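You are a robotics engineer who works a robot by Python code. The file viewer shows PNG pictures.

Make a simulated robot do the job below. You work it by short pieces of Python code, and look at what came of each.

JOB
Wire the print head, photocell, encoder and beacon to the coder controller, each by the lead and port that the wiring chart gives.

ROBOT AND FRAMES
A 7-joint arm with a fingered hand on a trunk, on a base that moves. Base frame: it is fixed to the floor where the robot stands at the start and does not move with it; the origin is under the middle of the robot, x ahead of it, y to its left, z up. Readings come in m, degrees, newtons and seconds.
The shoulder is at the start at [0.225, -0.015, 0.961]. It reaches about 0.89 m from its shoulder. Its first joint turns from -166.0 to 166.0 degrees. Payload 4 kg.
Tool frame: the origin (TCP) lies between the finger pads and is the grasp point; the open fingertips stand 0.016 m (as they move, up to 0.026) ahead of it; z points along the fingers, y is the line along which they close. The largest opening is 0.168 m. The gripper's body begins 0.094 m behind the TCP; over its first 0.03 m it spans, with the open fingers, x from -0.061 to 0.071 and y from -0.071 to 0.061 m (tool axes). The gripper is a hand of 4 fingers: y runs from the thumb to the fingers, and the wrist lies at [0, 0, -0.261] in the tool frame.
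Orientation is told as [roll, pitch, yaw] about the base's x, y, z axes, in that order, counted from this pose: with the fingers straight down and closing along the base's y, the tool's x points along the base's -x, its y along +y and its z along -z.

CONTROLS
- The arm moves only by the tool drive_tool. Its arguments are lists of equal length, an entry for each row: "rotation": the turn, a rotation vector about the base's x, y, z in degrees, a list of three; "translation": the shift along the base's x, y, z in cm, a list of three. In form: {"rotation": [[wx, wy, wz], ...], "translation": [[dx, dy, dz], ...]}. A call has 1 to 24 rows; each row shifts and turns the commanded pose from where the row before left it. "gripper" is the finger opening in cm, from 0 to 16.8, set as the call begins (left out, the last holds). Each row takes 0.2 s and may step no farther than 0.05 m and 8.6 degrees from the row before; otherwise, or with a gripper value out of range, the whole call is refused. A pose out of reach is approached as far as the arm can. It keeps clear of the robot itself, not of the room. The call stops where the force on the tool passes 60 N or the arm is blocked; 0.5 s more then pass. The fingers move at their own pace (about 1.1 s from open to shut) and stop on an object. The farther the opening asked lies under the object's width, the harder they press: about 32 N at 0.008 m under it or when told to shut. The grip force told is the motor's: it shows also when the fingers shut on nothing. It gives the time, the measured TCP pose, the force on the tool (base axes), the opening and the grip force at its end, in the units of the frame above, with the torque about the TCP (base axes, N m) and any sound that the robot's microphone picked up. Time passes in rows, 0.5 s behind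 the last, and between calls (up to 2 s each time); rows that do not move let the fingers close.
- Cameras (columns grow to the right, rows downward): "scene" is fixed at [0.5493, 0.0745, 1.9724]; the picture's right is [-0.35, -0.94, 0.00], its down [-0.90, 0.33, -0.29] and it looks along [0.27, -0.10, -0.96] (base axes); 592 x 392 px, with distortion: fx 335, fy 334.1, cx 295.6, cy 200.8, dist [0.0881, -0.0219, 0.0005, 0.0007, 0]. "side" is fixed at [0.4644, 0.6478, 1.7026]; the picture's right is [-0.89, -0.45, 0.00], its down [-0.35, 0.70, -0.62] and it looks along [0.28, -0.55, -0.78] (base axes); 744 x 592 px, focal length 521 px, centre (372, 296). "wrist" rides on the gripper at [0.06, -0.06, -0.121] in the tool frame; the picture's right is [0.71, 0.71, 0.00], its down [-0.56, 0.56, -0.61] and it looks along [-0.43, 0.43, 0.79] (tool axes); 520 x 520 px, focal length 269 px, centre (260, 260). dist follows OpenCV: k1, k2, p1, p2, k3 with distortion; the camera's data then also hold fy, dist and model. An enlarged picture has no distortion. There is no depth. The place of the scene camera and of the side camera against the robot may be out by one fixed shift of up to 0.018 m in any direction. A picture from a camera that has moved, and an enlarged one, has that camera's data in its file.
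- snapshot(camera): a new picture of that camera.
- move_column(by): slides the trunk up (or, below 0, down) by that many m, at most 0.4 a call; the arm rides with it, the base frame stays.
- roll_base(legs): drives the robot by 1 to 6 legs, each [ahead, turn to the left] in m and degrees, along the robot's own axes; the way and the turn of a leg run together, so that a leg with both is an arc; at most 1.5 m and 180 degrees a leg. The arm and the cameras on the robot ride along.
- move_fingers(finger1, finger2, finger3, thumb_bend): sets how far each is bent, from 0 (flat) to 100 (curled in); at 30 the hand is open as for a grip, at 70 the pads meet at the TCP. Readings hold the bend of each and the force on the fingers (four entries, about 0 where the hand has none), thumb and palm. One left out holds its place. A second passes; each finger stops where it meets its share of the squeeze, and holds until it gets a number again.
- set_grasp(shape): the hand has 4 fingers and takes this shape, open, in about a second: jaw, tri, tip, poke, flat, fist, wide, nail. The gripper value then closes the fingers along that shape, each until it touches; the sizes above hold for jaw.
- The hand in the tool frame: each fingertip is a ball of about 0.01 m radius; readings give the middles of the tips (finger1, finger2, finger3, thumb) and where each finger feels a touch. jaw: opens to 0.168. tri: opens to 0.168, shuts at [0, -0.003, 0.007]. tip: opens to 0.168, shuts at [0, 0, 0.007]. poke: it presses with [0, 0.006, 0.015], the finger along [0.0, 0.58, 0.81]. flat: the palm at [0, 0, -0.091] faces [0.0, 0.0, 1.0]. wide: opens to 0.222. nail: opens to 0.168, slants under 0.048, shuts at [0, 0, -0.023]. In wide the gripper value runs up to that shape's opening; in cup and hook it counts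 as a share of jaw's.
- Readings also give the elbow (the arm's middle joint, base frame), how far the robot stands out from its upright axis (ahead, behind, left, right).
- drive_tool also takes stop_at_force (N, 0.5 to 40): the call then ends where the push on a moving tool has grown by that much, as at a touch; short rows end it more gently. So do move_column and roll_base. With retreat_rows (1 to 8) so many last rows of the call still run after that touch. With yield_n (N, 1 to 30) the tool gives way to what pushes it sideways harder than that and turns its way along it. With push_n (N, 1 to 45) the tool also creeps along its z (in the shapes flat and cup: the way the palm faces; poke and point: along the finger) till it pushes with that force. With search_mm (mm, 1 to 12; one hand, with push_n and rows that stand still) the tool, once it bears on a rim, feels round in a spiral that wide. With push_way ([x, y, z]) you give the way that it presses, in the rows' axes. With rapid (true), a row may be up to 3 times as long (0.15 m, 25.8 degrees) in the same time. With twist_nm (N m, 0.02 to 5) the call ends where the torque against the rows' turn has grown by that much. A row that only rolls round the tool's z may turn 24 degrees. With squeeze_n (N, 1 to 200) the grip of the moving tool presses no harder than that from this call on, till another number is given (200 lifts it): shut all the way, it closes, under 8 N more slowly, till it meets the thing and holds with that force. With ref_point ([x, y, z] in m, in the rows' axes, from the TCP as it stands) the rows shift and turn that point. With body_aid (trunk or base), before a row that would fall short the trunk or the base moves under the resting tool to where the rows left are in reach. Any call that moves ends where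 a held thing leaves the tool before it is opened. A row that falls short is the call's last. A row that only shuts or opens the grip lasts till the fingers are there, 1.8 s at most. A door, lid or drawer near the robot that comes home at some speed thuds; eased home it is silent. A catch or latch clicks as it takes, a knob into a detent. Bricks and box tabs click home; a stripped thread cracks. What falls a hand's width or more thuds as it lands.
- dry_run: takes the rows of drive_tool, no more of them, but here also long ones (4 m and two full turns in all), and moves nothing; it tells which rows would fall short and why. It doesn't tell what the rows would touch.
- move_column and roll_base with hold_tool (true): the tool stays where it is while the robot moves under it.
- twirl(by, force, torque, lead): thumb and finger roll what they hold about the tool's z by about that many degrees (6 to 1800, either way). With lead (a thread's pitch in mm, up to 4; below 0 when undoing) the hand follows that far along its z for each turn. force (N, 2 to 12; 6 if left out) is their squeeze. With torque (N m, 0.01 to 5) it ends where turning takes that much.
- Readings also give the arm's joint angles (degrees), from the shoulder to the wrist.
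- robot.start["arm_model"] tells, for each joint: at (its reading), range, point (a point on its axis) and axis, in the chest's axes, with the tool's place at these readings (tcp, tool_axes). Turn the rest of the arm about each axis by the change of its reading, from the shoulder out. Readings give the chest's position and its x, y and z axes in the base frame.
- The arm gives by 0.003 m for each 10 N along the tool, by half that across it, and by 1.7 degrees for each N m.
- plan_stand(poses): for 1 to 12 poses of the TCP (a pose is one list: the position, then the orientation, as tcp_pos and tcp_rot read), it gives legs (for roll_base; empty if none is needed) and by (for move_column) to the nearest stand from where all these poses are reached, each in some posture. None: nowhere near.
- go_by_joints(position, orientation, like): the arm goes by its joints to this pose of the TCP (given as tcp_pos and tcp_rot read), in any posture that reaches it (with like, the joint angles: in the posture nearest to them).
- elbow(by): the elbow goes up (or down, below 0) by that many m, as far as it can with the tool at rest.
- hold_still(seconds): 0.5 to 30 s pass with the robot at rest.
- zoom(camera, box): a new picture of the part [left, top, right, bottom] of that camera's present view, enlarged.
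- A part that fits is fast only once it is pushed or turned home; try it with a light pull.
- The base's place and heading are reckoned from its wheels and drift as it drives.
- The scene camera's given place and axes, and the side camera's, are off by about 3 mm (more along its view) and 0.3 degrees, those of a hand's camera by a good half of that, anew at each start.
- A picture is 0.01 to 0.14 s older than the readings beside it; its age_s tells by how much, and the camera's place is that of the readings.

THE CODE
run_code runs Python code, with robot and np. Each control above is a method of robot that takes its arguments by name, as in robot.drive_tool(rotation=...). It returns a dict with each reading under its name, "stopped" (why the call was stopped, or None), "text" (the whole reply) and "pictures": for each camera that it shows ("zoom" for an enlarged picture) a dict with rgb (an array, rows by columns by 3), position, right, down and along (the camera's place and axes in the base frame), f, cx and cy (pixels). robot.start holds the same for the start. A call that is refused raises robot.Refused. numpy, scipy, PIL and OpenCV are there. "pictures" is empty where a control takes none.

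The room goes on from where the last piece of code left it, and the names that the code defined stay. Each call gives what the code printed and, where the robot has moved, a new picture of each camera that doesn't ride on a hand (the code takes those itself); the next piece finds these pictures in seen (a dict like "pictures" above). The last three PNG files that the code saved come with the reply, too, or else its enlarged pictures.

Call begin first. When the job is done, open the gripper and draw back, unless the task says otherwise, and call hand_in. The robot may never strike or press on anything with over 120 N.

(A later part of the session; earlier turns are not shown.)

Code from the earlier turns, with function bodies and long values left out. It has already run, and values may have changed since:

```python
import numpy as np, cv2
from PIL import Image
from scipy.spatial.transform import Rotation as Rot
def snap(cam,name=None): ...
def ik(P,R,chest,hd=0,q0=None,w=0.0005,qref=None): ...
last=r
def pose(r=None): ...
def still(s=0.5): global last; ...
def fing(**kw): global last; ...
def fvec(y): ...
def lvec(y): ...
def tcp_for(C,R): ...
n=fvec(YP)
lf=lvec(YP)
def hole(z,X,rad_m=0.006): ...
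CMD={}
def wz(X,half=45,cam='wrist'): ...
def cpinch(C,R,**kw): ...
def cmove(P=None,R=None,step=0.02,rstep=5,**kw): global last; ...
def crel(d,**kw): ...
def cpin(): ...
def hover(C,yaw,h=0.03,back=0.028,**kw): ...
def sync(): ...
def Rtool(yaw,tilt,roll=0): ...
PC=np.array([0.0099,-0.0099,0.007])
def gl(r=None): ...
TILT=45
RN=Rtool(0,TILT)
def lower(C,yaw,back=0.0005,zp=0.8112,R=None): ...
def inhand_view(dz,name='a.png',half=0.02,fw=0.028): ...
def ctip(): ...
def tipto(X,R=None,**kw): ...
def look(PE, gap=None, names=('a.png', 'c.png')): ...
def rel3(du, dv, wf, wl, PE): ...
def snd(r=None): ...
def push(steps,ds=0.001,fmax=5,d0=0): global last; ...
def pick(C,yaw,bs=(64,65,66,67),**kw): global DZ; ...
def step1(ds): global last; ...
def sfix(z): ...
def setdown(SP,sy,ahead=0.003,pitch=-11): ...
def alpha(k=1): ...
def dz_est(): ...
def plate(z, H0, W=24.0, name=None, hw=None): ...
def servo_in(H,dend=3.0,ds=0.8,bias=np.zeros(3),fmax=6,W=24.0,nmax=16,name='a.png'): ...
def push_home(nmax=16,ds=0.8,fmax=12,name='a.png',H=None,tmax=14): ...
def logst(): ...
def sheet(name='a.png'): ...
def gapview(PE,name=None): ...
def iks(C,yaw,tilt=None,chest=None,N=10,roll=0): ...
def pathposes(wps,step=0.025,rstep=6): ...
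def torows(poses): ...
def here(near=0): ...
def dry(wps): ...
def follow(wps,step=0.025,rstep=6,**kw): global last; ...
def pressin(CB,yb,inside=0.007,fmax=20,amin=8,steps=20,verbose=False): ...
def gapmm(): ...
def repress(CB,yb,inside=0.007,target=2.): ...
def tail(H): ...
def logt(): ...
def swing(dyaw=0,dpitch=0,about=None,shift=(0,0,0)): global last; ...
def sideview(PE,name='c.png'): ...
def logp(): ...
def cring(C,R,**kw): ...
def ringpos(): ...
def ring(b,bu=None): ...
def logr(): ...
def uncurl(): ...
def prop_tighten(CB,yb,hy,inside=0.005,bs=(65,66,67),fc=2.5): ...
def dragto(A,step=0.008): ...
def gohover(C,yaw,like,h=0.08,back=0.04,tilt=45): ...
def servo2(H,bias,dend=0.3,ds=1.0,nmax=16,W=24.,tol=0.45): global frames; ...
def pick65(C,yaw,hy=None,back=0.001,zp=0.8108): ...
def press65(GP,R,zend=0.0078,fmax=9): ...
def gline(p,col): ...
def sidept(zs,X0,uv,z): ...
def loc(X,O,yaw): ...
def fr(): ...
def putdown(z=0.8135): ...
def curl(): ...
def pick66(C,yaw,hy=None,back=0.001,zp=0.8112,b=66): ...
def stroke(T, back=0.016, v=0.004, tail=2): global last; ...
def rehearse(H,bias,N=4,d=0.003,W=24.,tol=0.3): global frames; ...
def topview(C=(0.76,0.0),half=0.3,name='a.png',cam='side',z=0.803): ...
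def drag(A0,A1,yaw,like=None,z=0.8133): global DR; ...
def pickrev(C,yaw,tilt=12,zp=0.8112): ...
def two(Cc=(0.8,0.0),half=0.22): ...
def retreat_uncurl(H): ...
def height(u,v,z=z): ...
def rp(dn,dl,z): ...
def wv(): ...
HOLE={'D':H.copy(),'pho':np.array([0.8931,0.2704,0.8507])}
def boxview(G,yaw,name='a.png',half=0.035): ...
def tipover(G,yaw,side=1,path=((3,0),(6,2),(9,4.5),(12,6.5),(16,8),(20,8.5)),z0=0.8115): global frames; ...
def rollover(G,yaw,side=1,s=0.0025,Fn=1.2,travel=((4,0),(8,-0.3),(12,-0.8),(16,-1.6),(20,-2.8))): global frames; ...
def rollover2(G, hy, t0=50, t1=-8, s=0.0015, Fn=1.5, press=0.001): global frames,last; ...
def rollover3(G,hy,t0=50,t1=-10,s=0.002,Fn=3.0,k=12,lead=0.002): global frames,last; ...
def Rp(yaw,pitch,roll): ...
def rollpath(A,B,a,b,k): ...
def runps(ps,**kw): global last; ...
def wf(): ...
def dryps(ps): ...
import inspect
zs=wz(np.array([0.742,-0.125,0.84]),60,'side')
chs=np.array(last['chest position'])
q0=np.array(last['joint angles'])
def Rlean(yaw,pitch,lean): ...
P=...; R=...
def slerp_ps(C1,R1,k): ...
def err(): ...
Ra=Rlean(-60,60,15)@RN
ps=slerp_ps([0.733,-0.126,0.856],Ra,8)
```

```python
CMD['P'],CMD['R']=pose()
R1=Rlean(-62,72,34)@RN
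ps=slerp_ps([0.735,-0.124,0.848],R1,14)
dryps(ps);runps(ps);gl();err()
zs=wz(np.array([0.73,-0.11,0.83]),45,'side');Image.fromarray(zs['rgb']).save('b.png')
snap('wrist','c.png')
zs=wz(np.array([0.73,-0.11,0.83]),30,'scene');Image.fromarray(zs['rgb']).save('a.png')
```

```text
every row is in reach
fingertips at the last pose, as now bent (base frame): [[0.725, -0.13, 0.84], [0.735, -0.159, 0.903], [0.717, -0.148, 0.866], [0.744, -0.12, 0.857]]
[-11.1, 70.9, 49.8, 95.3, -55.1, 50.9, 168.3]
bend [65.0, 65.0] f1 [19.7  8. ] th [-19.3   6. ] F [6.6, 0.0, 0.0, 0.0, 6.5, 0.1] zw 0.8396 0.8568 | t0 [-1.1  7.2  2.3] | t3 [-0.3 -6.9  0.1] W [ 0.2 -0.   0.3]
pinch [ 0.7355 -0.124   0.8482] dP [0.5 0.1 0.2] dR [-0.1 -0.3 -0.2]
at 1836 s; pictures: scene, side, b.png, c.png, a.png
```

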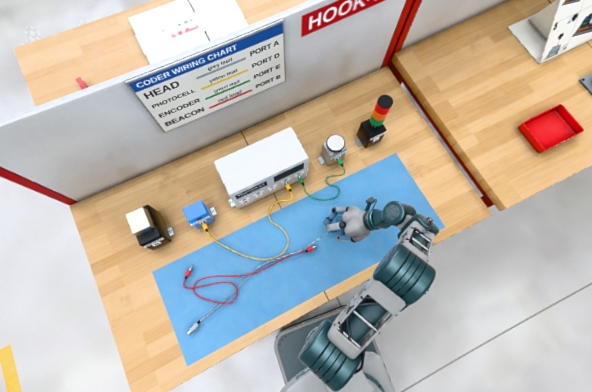

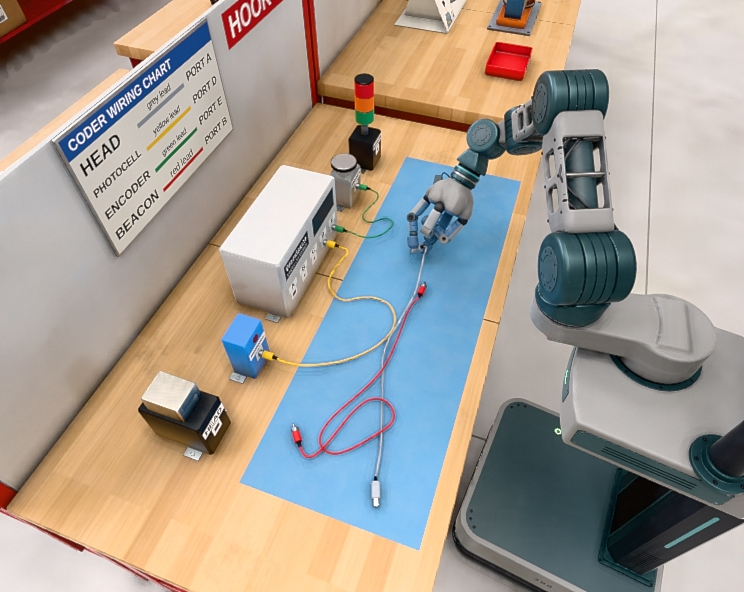

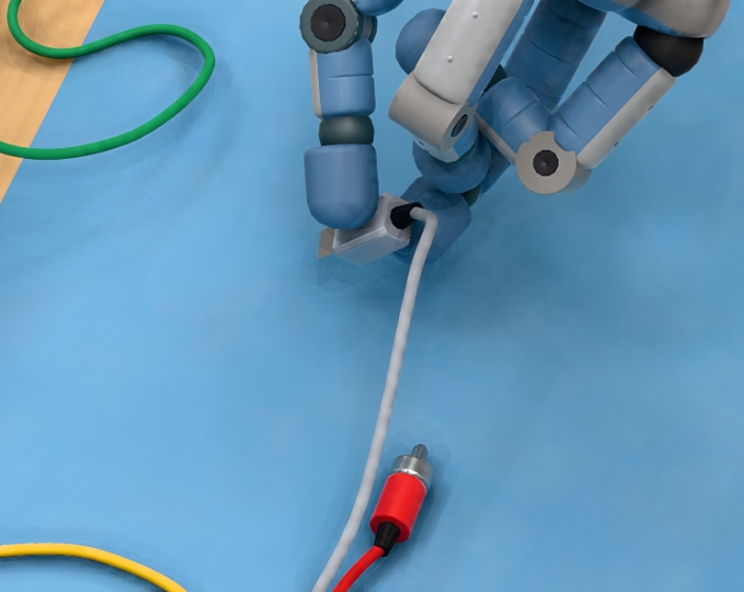

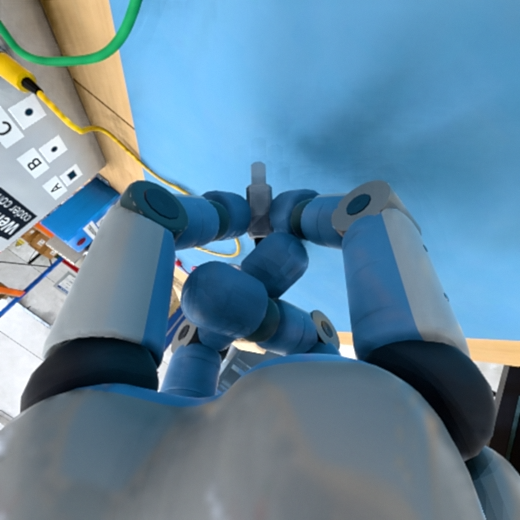

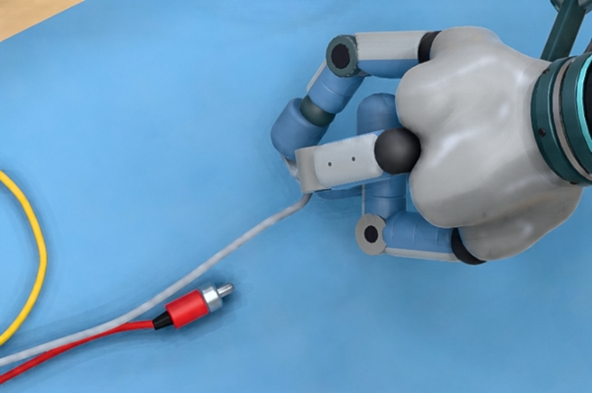

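```python
R1=Rlean(-62,74,46)@RN
ps=slerp_ps([0.742,-0.124,0.836],R1,10)
dryps(ps);runps(ps);gl();err()
cpinch([0.742,-0.124,0.827],R1,step=0.002,stop_at_force=2.5);gl();err()
zs=wz(np.array([0.74,-0.12,0.82]),35,'side');Image.fromarray(zs['rgb']).save('b.png')
snap('wrist','c.png')
```

```text
every row is in reach
fingertips at the last pose, as now bent (base frame): [[0.733, -0.129, 0.826], [0.734, -0.166, 0.885], [0.722, -0.15, 0.848], [0.749, -0.12, 0.847]]
[-4.9, 69.2, 58.7, 93.4, -64.1, 47.0, 162.5]
bend [65.0, 65.0] f1 [19.7  8. ] th [-19.3   6. ] F [6.6, 0.0, 0.1, 0.1, 6.5, 0.0] zw 0.8257 0.8471 | t0 [-1.2  7.7  1.1] | t3 [-0.1 -7.9 -0.1] W [ 1.3 -0.2 -0.8]
pinch [ 0.7405 -0.1242  0.8365] dP [-1.5 -0.2  0.4] dR [ 0.1 -0.3 -0.4]
bend [65.0, 65.0] f1 [19.7  8. ] th [-19.3   6. ] F [6.8, 0.0, 0.0, 0.0, 6.4, 0.1] zw 0.8163 0.8377 | t0 [-0.5  7.1  1. ] | t3 [ 0.1 -7.8 -0.1] W [ 0.2 -0.8 -0.4]
pinch [ 0.7423 -0.1252  0.827 ] dP [ 0.3 -1.2 -0.1] dR [ 0.  -0.3 -0.3]
at 1840 s; pictures: scene, side, b.png, c.png
```

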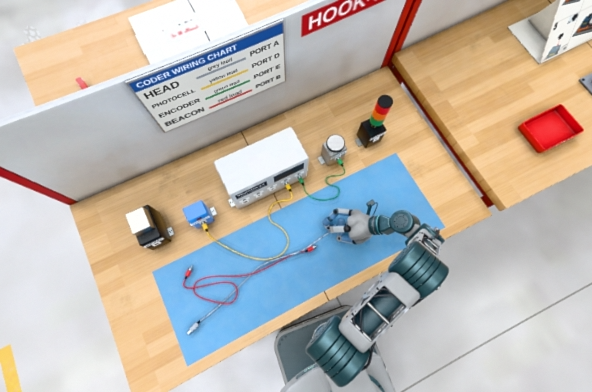

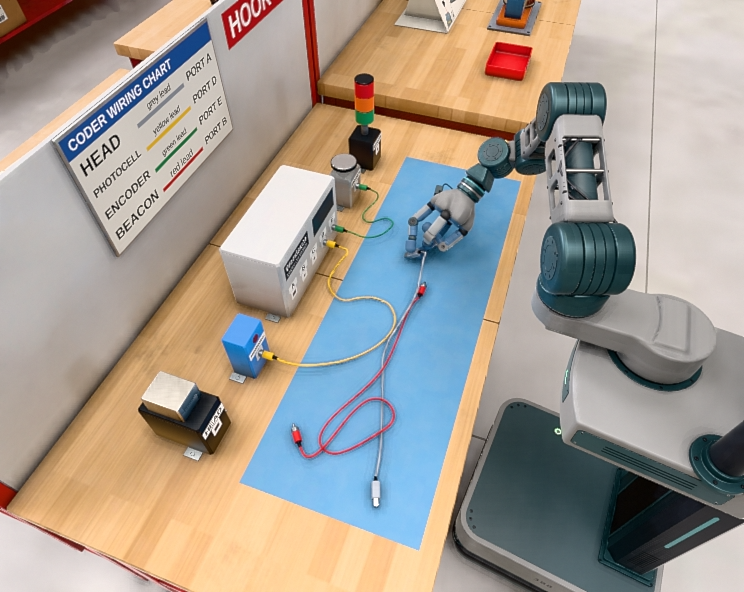

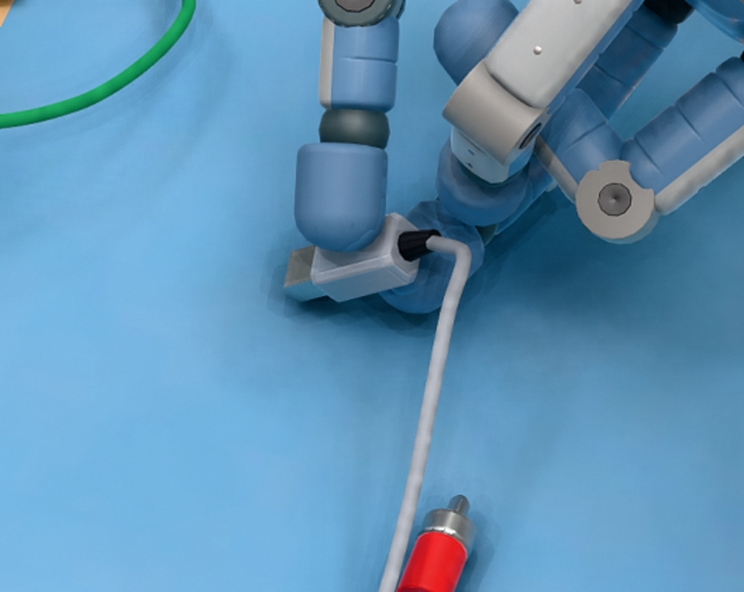

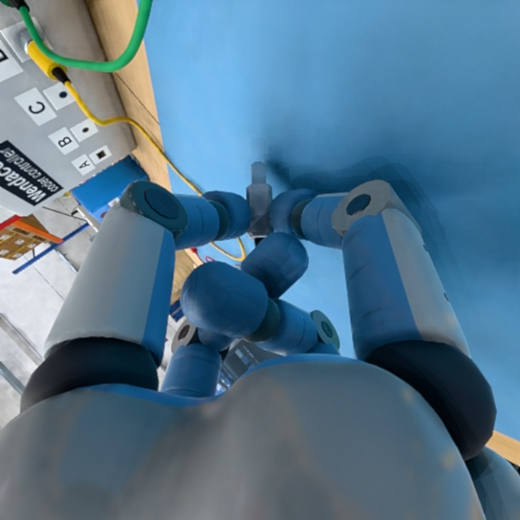

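```python
frames=[]
def fr(X=(0.74,-0.12,0.82),h=32):
    zs=wz(np.array(X),h,'side');frames.append(np.array(Image.fromarray(zs['rgb']).resize((372,296),Image.LANCZOS)))
crel([0,0.003,-0.002],step=0.002);fr()
fing(thumb_bend=62);gl();fr()
fing(thumb_bend=59);gl();fr()
sheet('a.png')
```

```text
bend [65.0, 62.0] f1 [19.7  8. ] th [-27.7   6.8] F [0.1, 0.0, 0.1, 0.0, 0.0, 0.0] zw 0.8150 0.8379 W [ 0.2 -0.2 -0.2]
bend [65.0, 59.0] f1 [19.7  8. ] th [-32.7   6.9] F [0.0, 0.0, 0.1, 0.1, 0.0, 0.1] zw 0.8150 0.8395 W [-0.1 -0.3  0.3]
at 1843 s; pictures: scene, side, a.png
```

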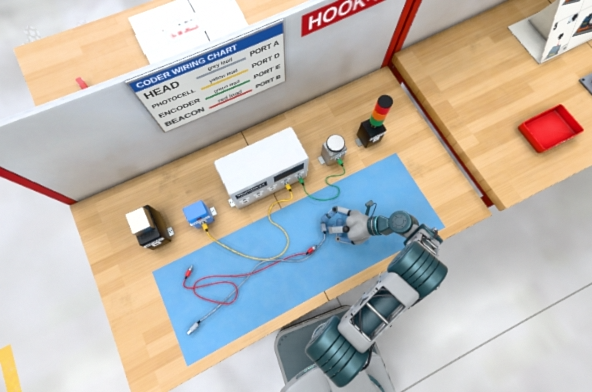

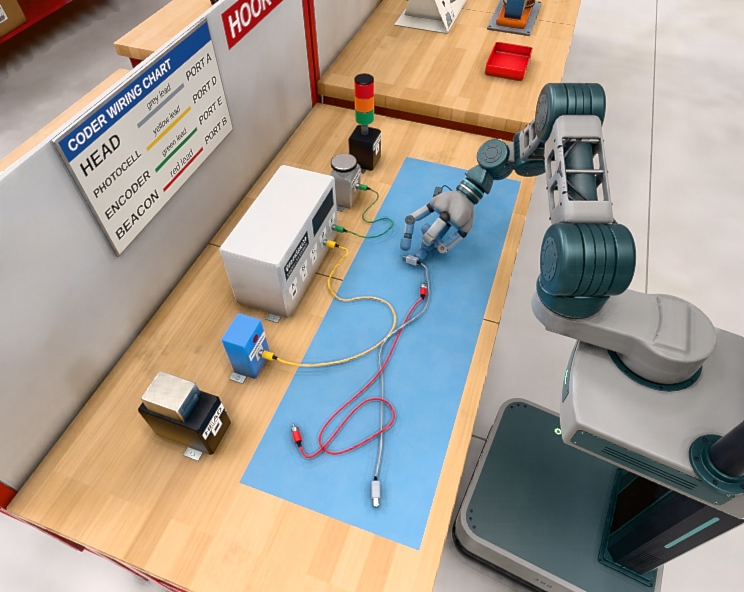

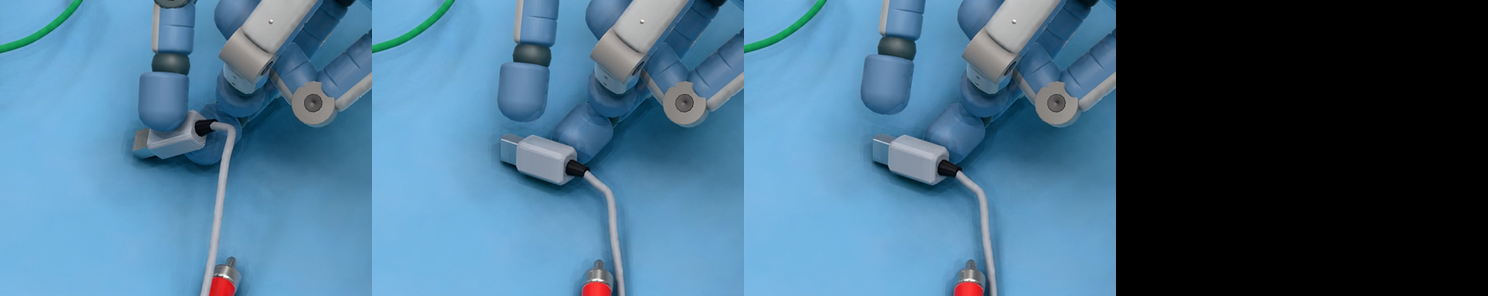

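```python
zs=wz(np.array([0.745,-0.11,0.81]),16,'side');Image.fromarray(zs['rgb']).save('b.png')
snap('wrist','c.png')
```

```text
at 1843 s; pictures: b.png, c.png
```

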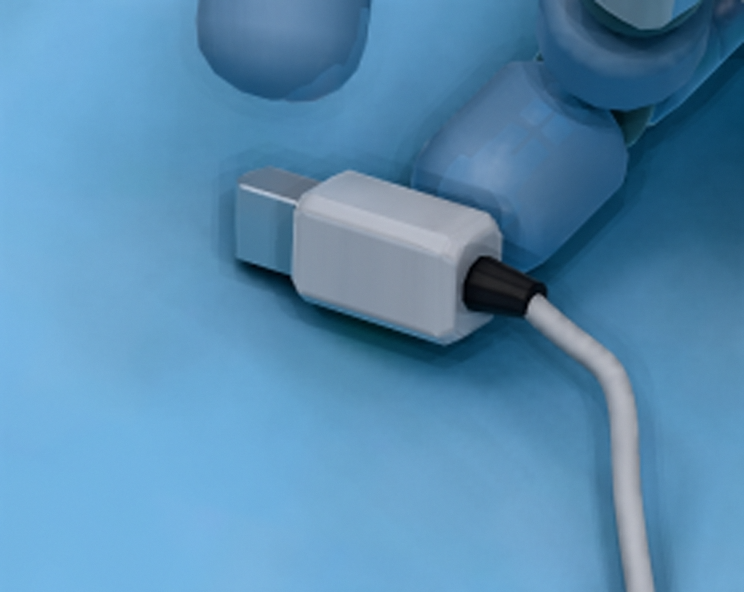

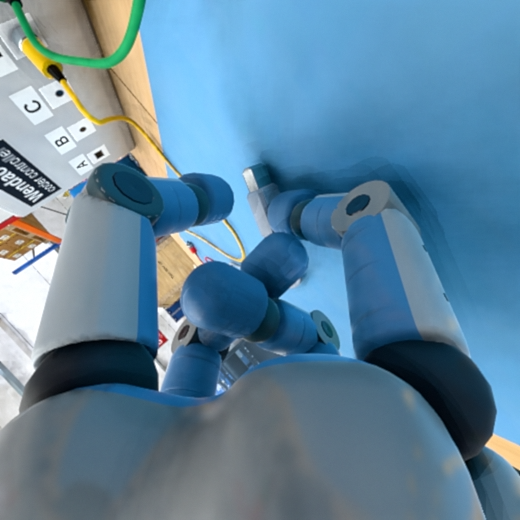

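```python
frames=[]
X=(0.745,-0.113,0.81)
for i in range(4):
    crel([-0.001,-0.0025,-0.0008],step=0.0015);fr(X,18)
sheet('a.png');gl()
```

```text
bend [65.0, 59.0] f1 [19.7  8. ] th [-32.7   6.9] F [0.0, 0.1, 0.0, 0.1, 0.1, 0.0] zw 0.8127 0.8372 W [-0.2  0.1  0.6]
at 1846 s; pictures: scene, side, a.png
```

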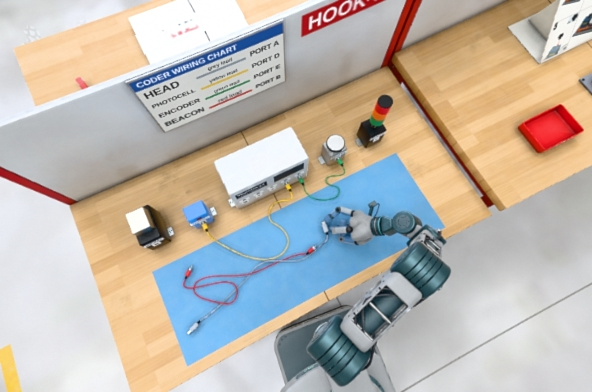

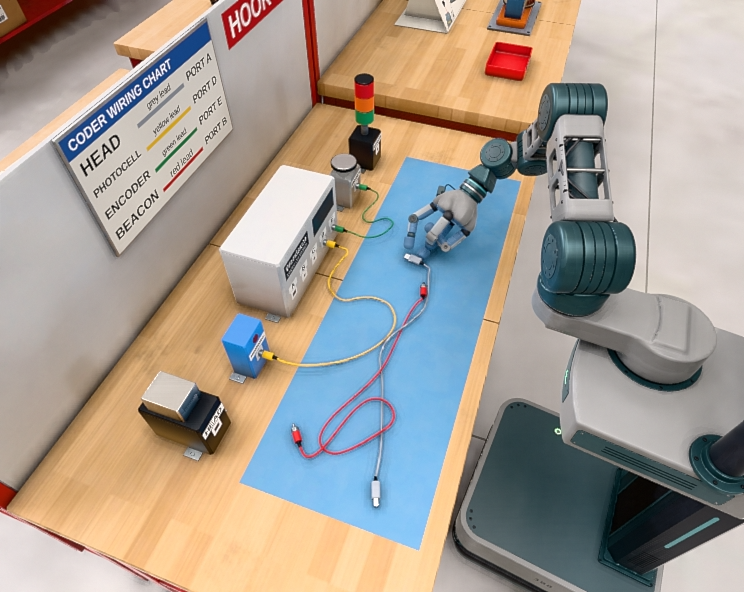

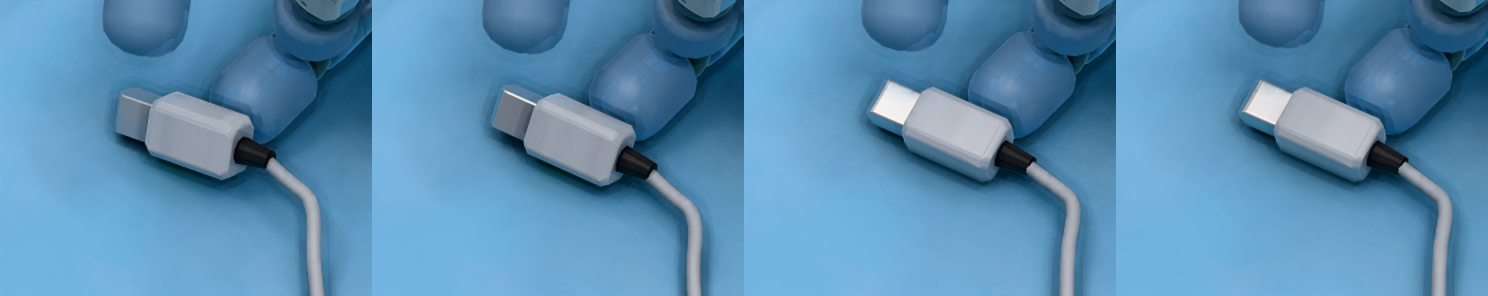

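```python
frames=[]
for i in range(4):
    crel([-0.001,-0.003,0.0005],step=0.002);fr(X,18)
crel([-0.002,-0.008,0.02],step=0.005);fr(X,18)
sheet('a.png');gl()
```

```text
bend [65.0, 59.0] f1 [19.7  8. ] th [-32.7   6.9] F [0.1, 0.0, 0.0, 0.0, 0.0, 0.1] zw 0.8334 0.8580 W [-0.3  0.1 -0.1]
at 1851 s; pictures: scene, side, a.png
```

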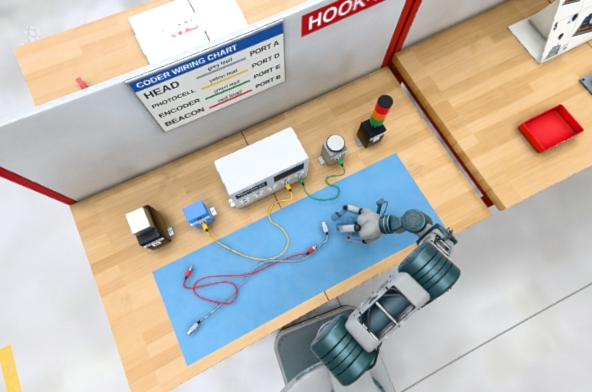

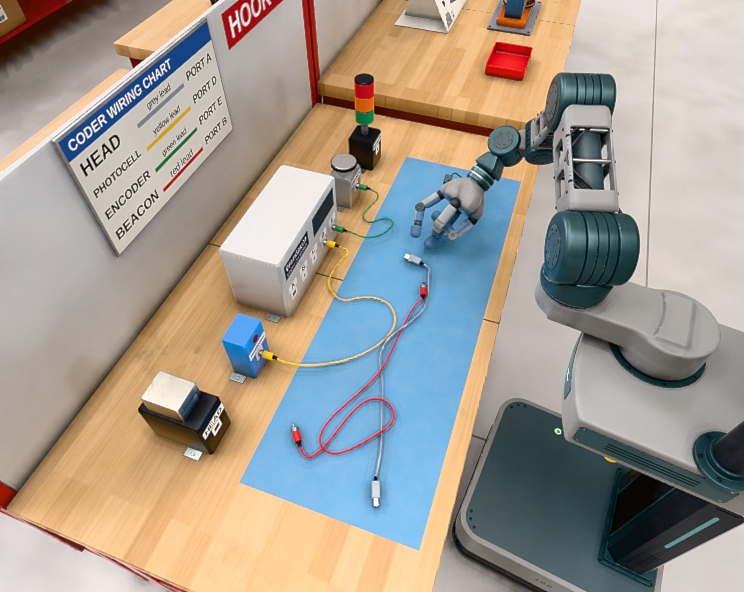

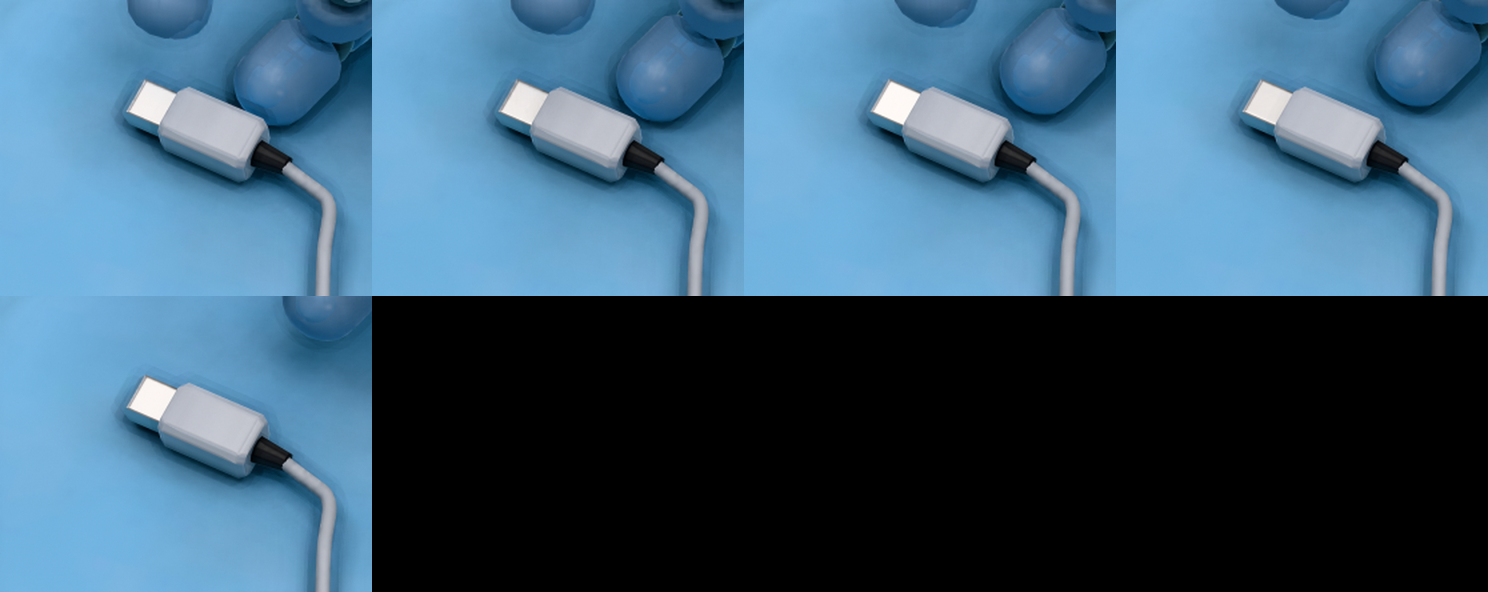

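```python
crel([0,0,0.05],step=0.015)
fing(finger1=60,thumb_bend=60)
topview((0.75,-0.05),0.15,name='a.png',z=0.807)
```

```text
at 1853 s; pictures: scene, side, a.png
```

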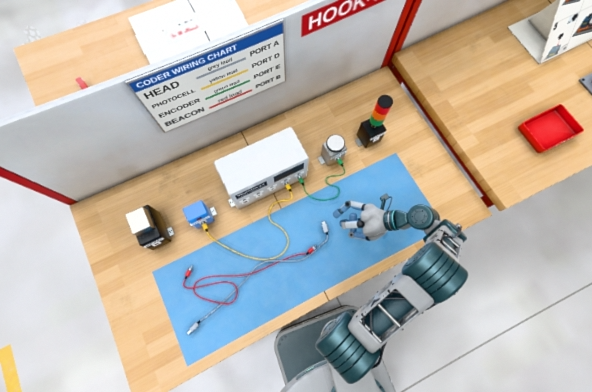

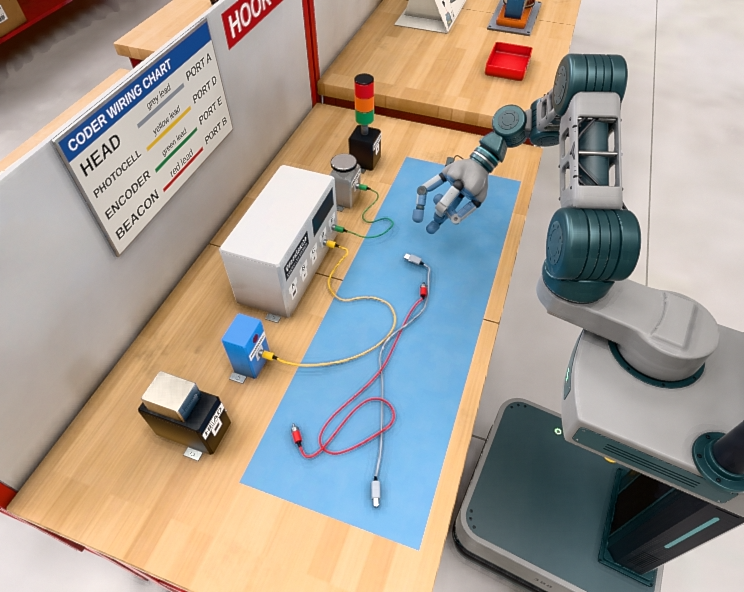

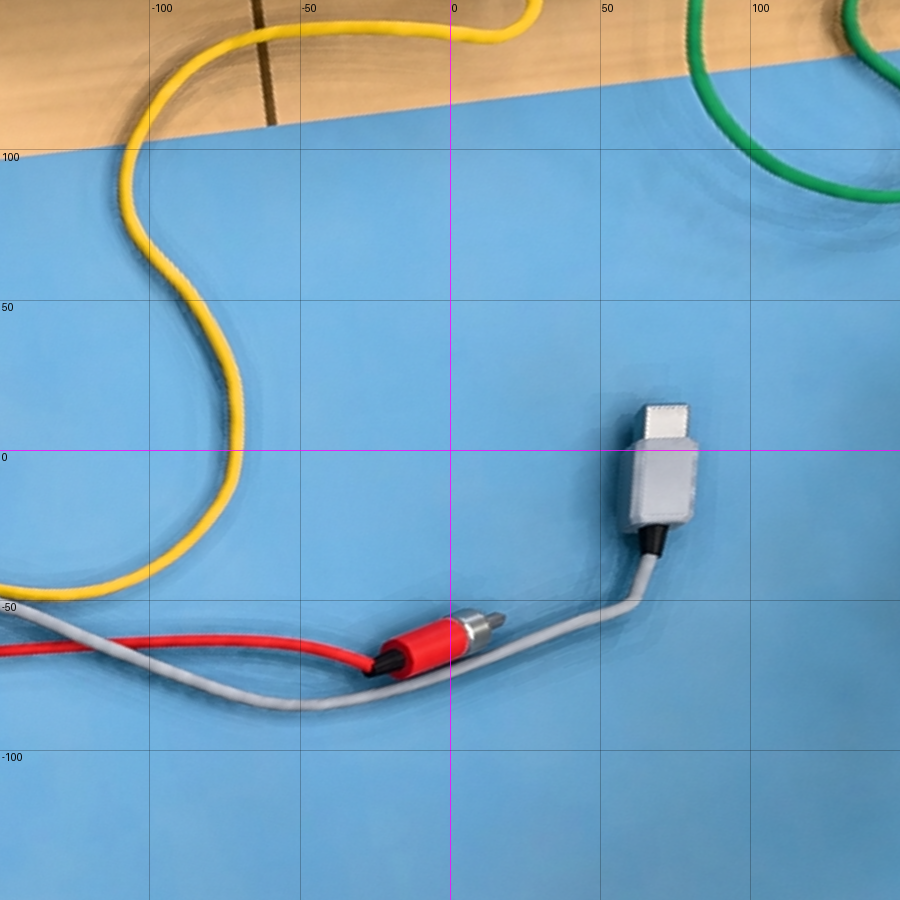

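```python
G=np.array([0.739,-0.1195,0.807]);yaw=-5
ps=slerp_ps(G+[0,0,0.06]-0.025*fvec(yaw),Rtool(yaw,TILT),14)
dryps(ps);runps(ps);sync();err()
hover(G,yaw,h=0.035,back=0.022);err()
z=boxview(G+[0,0,0.0067],yaw)
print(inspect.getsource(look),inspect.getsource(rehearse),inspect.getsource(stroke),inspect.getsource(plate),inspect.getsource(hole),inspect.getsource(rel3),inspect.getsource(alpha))
```

```text
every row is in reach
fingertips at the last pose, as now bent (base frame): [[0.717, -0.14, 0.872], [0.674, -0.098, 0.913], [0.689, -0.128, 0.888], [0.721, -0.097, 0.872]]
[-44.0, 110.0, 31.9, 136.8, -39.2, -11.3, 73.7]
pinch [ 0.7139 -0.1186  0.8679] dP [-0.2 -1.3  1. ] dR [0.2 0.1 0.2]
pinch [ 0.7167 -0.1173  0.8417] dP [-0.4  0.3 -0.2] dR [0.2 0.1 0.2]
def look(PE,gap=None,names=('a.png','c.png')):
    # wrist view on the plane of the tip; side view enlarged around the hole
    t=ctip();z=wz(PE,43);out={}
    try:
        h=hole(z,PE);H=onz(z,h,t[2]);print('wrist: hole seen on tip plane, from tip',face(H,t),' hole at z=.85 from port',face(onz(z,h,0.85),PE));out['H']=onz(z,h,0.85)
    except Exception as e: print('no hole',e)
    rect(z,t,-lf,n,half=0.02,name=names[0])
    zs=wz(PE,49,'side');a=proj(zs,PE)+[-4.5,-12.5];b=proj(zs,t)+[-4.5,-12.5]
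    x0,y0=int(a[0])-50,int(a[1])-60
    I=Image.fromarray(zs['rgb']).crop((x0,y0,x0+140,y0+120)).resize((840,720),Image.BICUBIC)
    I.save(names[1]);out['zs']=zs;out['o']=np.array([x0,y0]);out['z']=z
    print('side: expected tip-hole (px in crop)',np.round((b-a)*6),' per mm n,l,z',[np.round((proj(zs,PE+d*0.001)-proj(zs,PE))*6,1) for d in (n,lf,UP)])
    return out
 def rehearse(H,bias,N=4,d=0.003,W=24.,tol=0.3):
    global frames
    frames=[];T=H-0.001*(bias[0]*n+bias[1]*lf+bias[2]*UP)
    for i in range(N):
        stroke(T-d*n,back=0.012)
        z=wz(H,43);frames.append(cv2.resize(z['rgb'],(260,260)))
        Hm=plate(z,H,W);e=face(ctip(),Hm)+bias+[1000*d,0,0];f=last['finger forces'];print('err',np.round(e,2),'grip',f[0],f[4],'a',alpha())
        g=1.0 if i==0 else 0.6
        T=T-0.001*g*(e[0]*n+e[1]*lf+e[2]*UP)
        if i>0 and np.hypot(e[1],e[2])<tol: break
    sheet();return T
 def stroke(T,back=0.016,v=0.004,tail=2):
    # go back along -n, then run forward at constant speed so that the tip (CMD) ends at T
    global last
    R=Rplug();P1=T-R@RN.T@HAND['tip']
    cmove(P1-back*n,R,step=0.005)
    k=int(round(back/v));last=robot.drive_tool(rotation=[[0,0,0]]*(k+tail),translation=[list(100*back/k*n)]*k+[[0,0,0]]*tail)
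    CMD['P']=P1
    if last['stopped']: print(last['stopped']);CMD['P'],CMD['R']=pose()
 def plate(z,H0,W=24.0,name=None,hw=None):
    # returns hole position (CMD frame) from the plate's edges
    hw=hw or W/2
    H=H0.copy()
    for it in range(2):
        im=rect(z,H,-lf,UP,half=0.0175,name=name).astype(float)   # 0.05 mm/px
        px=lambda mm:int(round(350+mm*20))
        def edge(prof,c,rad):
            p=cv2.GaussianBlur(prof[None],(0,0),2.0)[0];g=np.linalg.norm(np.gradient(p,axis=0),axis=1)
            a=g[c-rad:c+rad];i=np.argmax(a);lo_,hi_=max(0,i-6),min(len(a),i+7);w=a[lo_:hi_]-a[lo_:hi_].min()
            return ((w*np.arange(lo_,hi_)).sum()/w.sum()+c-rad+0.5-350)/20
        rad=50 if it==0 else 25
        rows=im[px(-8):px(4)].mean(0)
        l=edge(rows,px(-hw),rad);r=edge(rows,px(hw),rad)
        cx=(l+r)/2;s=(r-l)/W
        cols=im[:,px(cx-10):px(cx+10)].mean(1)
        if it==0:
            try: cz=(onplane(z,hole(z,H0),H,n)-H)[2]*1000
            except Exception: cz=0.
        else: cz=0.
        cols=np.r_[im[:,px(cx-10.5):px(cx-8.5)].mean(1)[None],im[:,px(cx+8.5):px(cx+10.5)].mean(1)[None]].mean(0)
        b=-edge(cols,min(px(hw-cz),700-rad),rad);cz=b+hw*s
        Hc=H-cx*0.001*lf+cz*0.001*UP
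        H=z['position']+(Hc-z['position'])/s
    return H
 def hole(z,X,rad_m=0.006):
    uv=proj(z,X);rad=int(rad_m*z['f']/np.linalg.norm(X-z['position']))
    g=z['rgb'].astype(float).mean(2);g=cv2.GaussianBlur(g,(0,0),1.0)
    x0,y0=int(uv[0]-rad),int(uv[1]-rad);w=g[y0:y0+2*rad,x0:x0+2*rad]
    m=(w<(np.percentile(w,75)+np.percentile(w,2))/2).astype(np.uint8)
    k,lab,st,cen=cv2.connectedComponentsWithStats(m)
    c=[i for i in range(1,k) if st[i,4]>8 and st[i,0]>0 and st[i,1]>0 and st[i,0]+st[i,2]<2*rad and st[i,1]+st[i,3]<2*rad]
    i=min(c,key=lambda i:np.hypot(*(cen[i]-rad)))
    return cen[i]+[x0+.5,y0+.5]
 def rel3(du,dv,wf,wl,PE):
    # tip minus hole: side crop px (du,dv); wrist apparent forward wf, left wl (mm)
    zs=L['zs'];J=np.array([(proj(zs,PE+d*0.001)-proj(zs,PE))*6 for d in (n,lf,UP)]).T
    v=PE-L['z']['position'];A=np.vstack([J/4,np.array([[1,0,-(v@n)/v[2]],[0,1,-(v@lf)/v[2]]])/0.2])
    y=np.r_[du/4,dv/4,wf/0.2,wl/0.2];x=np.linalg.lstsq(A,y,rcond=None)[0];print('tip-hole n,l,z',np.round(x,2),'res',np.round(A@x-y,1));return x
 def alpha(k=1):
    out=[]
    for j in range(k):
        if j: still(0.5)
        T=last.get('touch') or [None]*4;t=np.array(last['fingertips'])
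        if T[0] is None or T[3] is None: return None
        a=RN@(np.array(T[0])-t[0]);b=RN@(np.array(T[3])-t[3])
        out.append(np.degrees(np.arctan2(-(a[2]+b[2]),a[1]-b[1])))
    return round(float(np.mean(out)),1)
at 1859 s; pictures: scene, side, a.png
```

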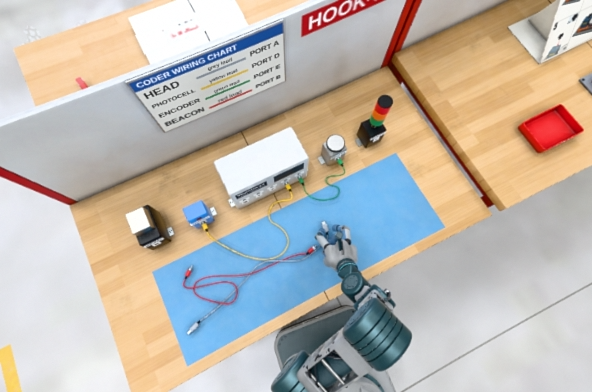

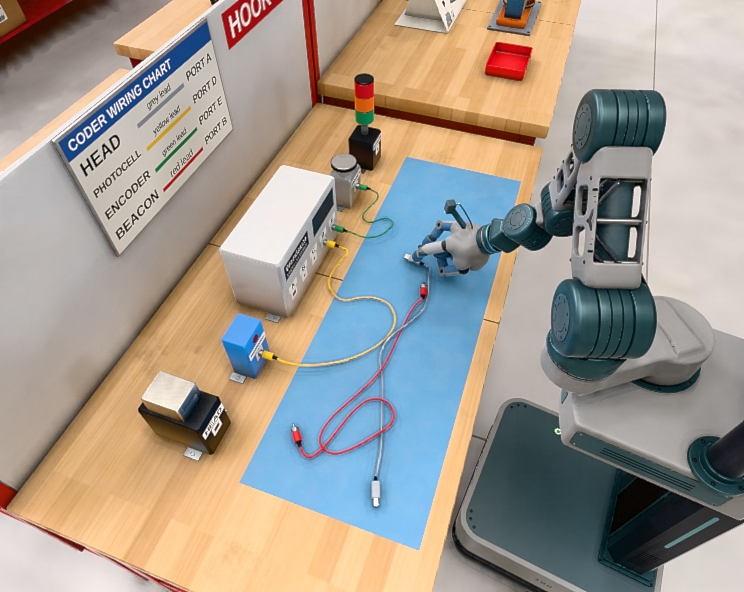

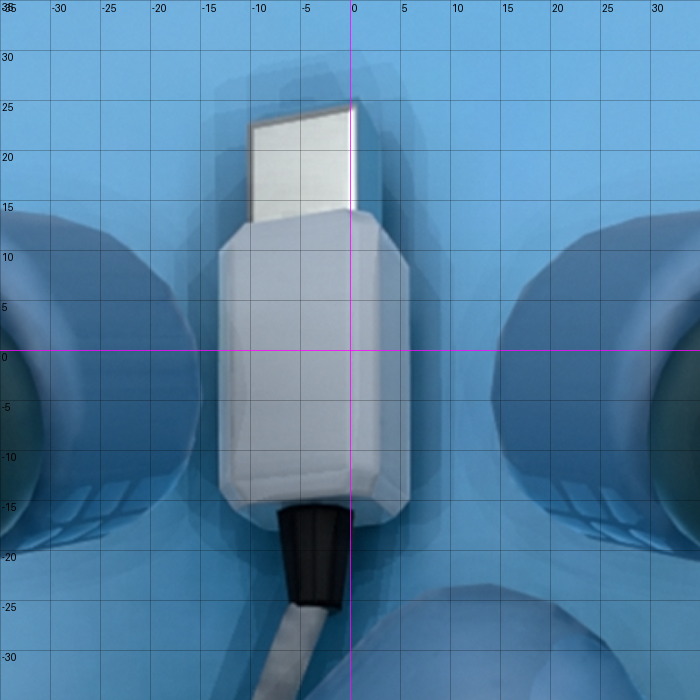

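```python
G=G+0.0036*lvec(yaw)-0.0007*fvec(yaw)
lower(G,yaw,back=0.005,zp=0.8108)
frames=[]
def wfr(h=43):
    z=wz(cpin()+CMD['R']@RN.T@np.array([0.012,0,0]),h);frames.append(cv2.resize(z['rgb'],(360,360)))
wfr()
for b in (62,63,64):
    fing(finger1=b,thumb_bend=b);gl();wfr()
    if last['finger forces'][0]>4.5: break
sheet()
```

```text
offset [0.3 0.  1.1] [0.4 1.  0.6]
bend [60.0, 60.0] f1 [29.7  7.5] th [-30.1   7.5] F [0.1, 0.1, 0.0, 0.1, 0.0, 0.0] zw 0.8140 0.8140 W [ 0.3 -0.6 -0.2]
bend [62.0, 62.0] f1 [27.2  7.1] th [-27.1   6.7] F [0.2, 0.1, 0.0, 0.1, 0.2, 0.0] zw 0.8127 0.8133 W [0.3 0.6 0.1]
bend [64.0, 63.0] f1 [21.4  5.5] th [-23.9   6.7] F [3.1, 0.0, 0.1, 0.0, 2.9, 0.0] zw 0.8112 0.8115 | t0 [ 1.5  6.4 -0.4] | t3 [-0.8 -8.   2.3] W [ 0.7 -0.2 -1. ]
bend [63.0, 65.0] f1 [23.6  8.5] th [-20.4   6.3] F [5.6, 0.0, 0.0, 0.0, 7.0, 0.1] zw 0.8100 0.8095 | t0 [-0.6  7.2 -0.2] | t3 [ 3.3 -4.8 -0.1] W [-0.7 -0.6  2.3]
at 1868 s; pictures: scene, side, a.png
```

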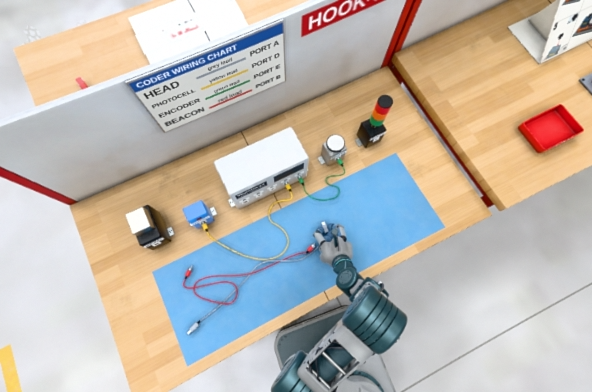

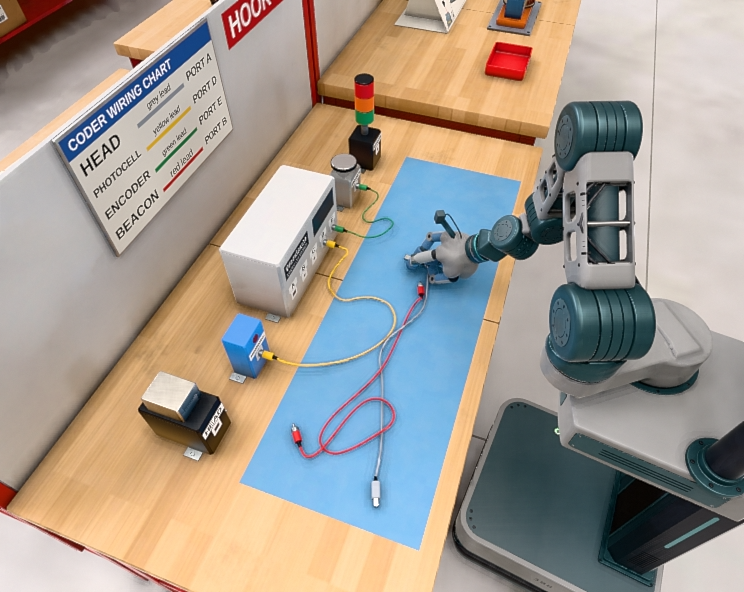

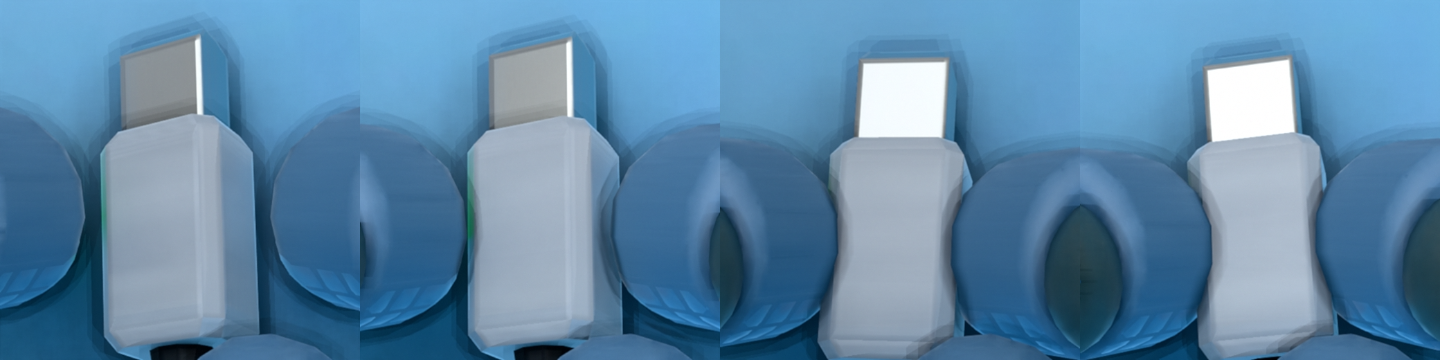

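```python
crel([0,0,0.010],step=0.003);gl();still(1.0);gl()
print(alpha(3))
z=inhand_view(-0.002,half=0.025,fw=0.02)
zs=wz(cpin()+0.015*fvec(yaw),16,'side');Image.fromarray(zs['rgb']).save('b.png')
```

```text
bend [63.0, 65.0] f1 [23.6  7.6] th [-20.4   6.3] F [6.1, 0.0, 0.0, 0.0, 5.9, 0.0] zw 0.8224 0.8214 | t0 [-0.8  5.7 -0.9] | t3 [ 2.7 -7.2  1.3] W [-0.1  0.4  0.8]
bend [63.0, 65.0] f1 [23.6  7.6] th [-20.4   6.3] F [6.1, 0.0, 0.0, 0.0, 6.0, 0.0] zw 0.8222 0.8212 | t0 [-0.5  6.1 -0.7] | t3 [ 2.2 -7.4  1. ] W [ 0.1  0.4 -0. ]
-0.3
at 1871 s; pictures: scene, side, a.png, b.png
```

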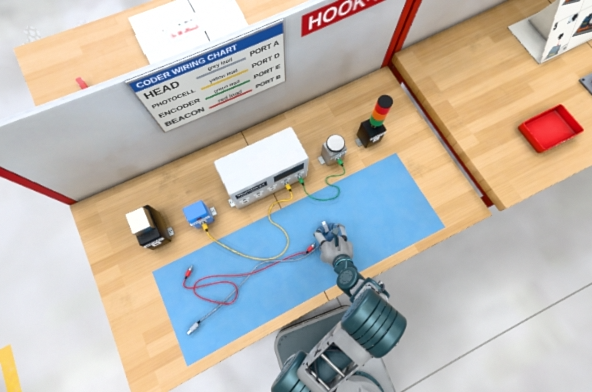

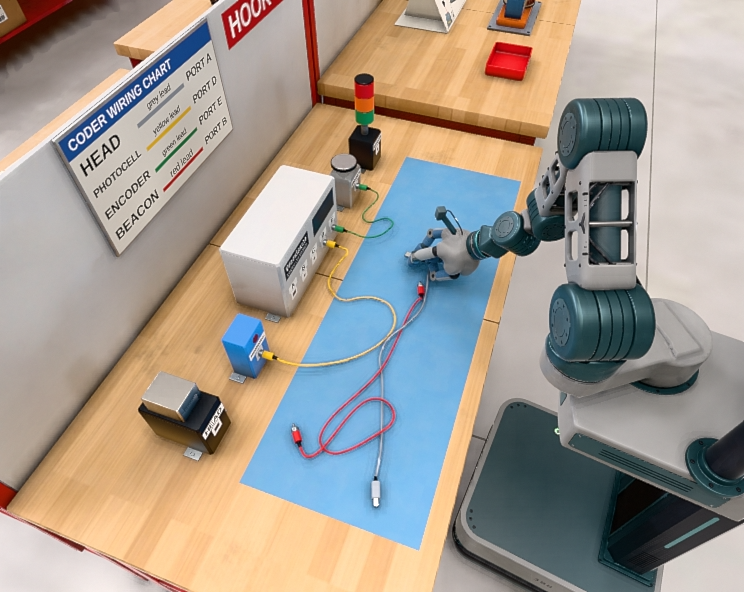

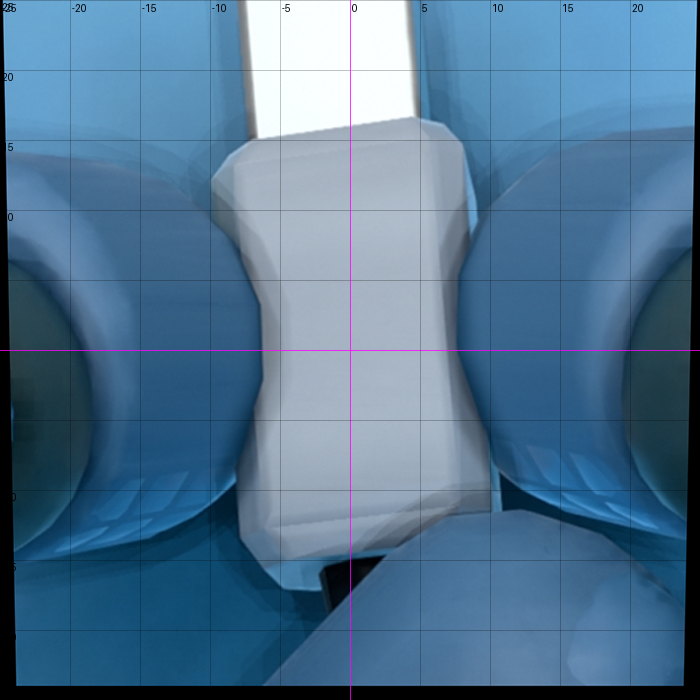

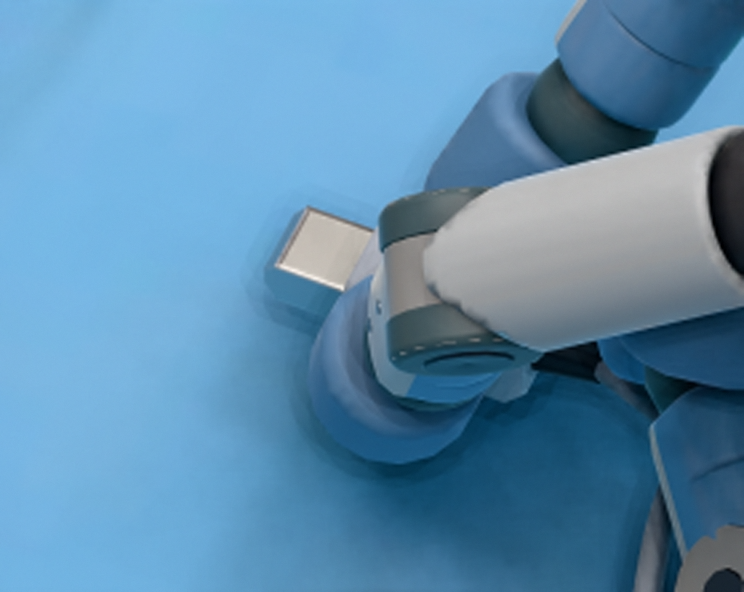

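```python
PE=HOLE['A'].copy();print(PE,n,lf)
C1=PE-0.08*n+[0,0,0.005]
wps=[here(0),(np.array([0.74,-0.10,0.90]),-3,45),(np.array([0.78,0.02,0.90]),0,45),(np.array([C1[0]-0.01,C1[1],0.885]),2,45),(C1,2,45)]
dryps(pathposes(wps,0.008,2.5))
follow(wps,step=0.008,rstep=2.5);gl();err()
z=inhand_view(0.002,half=0.025,fw=0.03)
zs=wz(cpin()+0.015*n,16,'side');Image.fromarray(zs['rgb']).save('b.png')
```

```text
[0.9131 0.1167 0.8505] [0.993  0.1184 0.    ] [-0.1184  0.993   0.    ]
every row is in reach
fingertips at the last pose, as now bent (base frame): [[0.837, 0.09, 0.857], [0.792, 0.123, 0.901], [0.81, 0.094, 0.877], [0.834, 0.122, 0.856]]
[-64.0, 74.0, 31.1, 124.0, -8.8, -19.2, 123.6]
bend [63.0, 65.0] f1 [23.6  7.6] th [-20.4   6.3] F [6.0, 0.1, 0.1, 0.0, 6.1, 0.0] zw 0.8550 0.8540 | t0 [-1.   7.1 -1. ] | t3 [ 2.4 -6.6  1.1] W [ 0.3 -0.1 -0.8]
pinch [0.8361 0.1093 0.8535] dP [ 2.4  2.2 -1.9] dR [-0.   0.2 -0.3]
at 1881 s; pictures: scene, side, a.png, b.png
```

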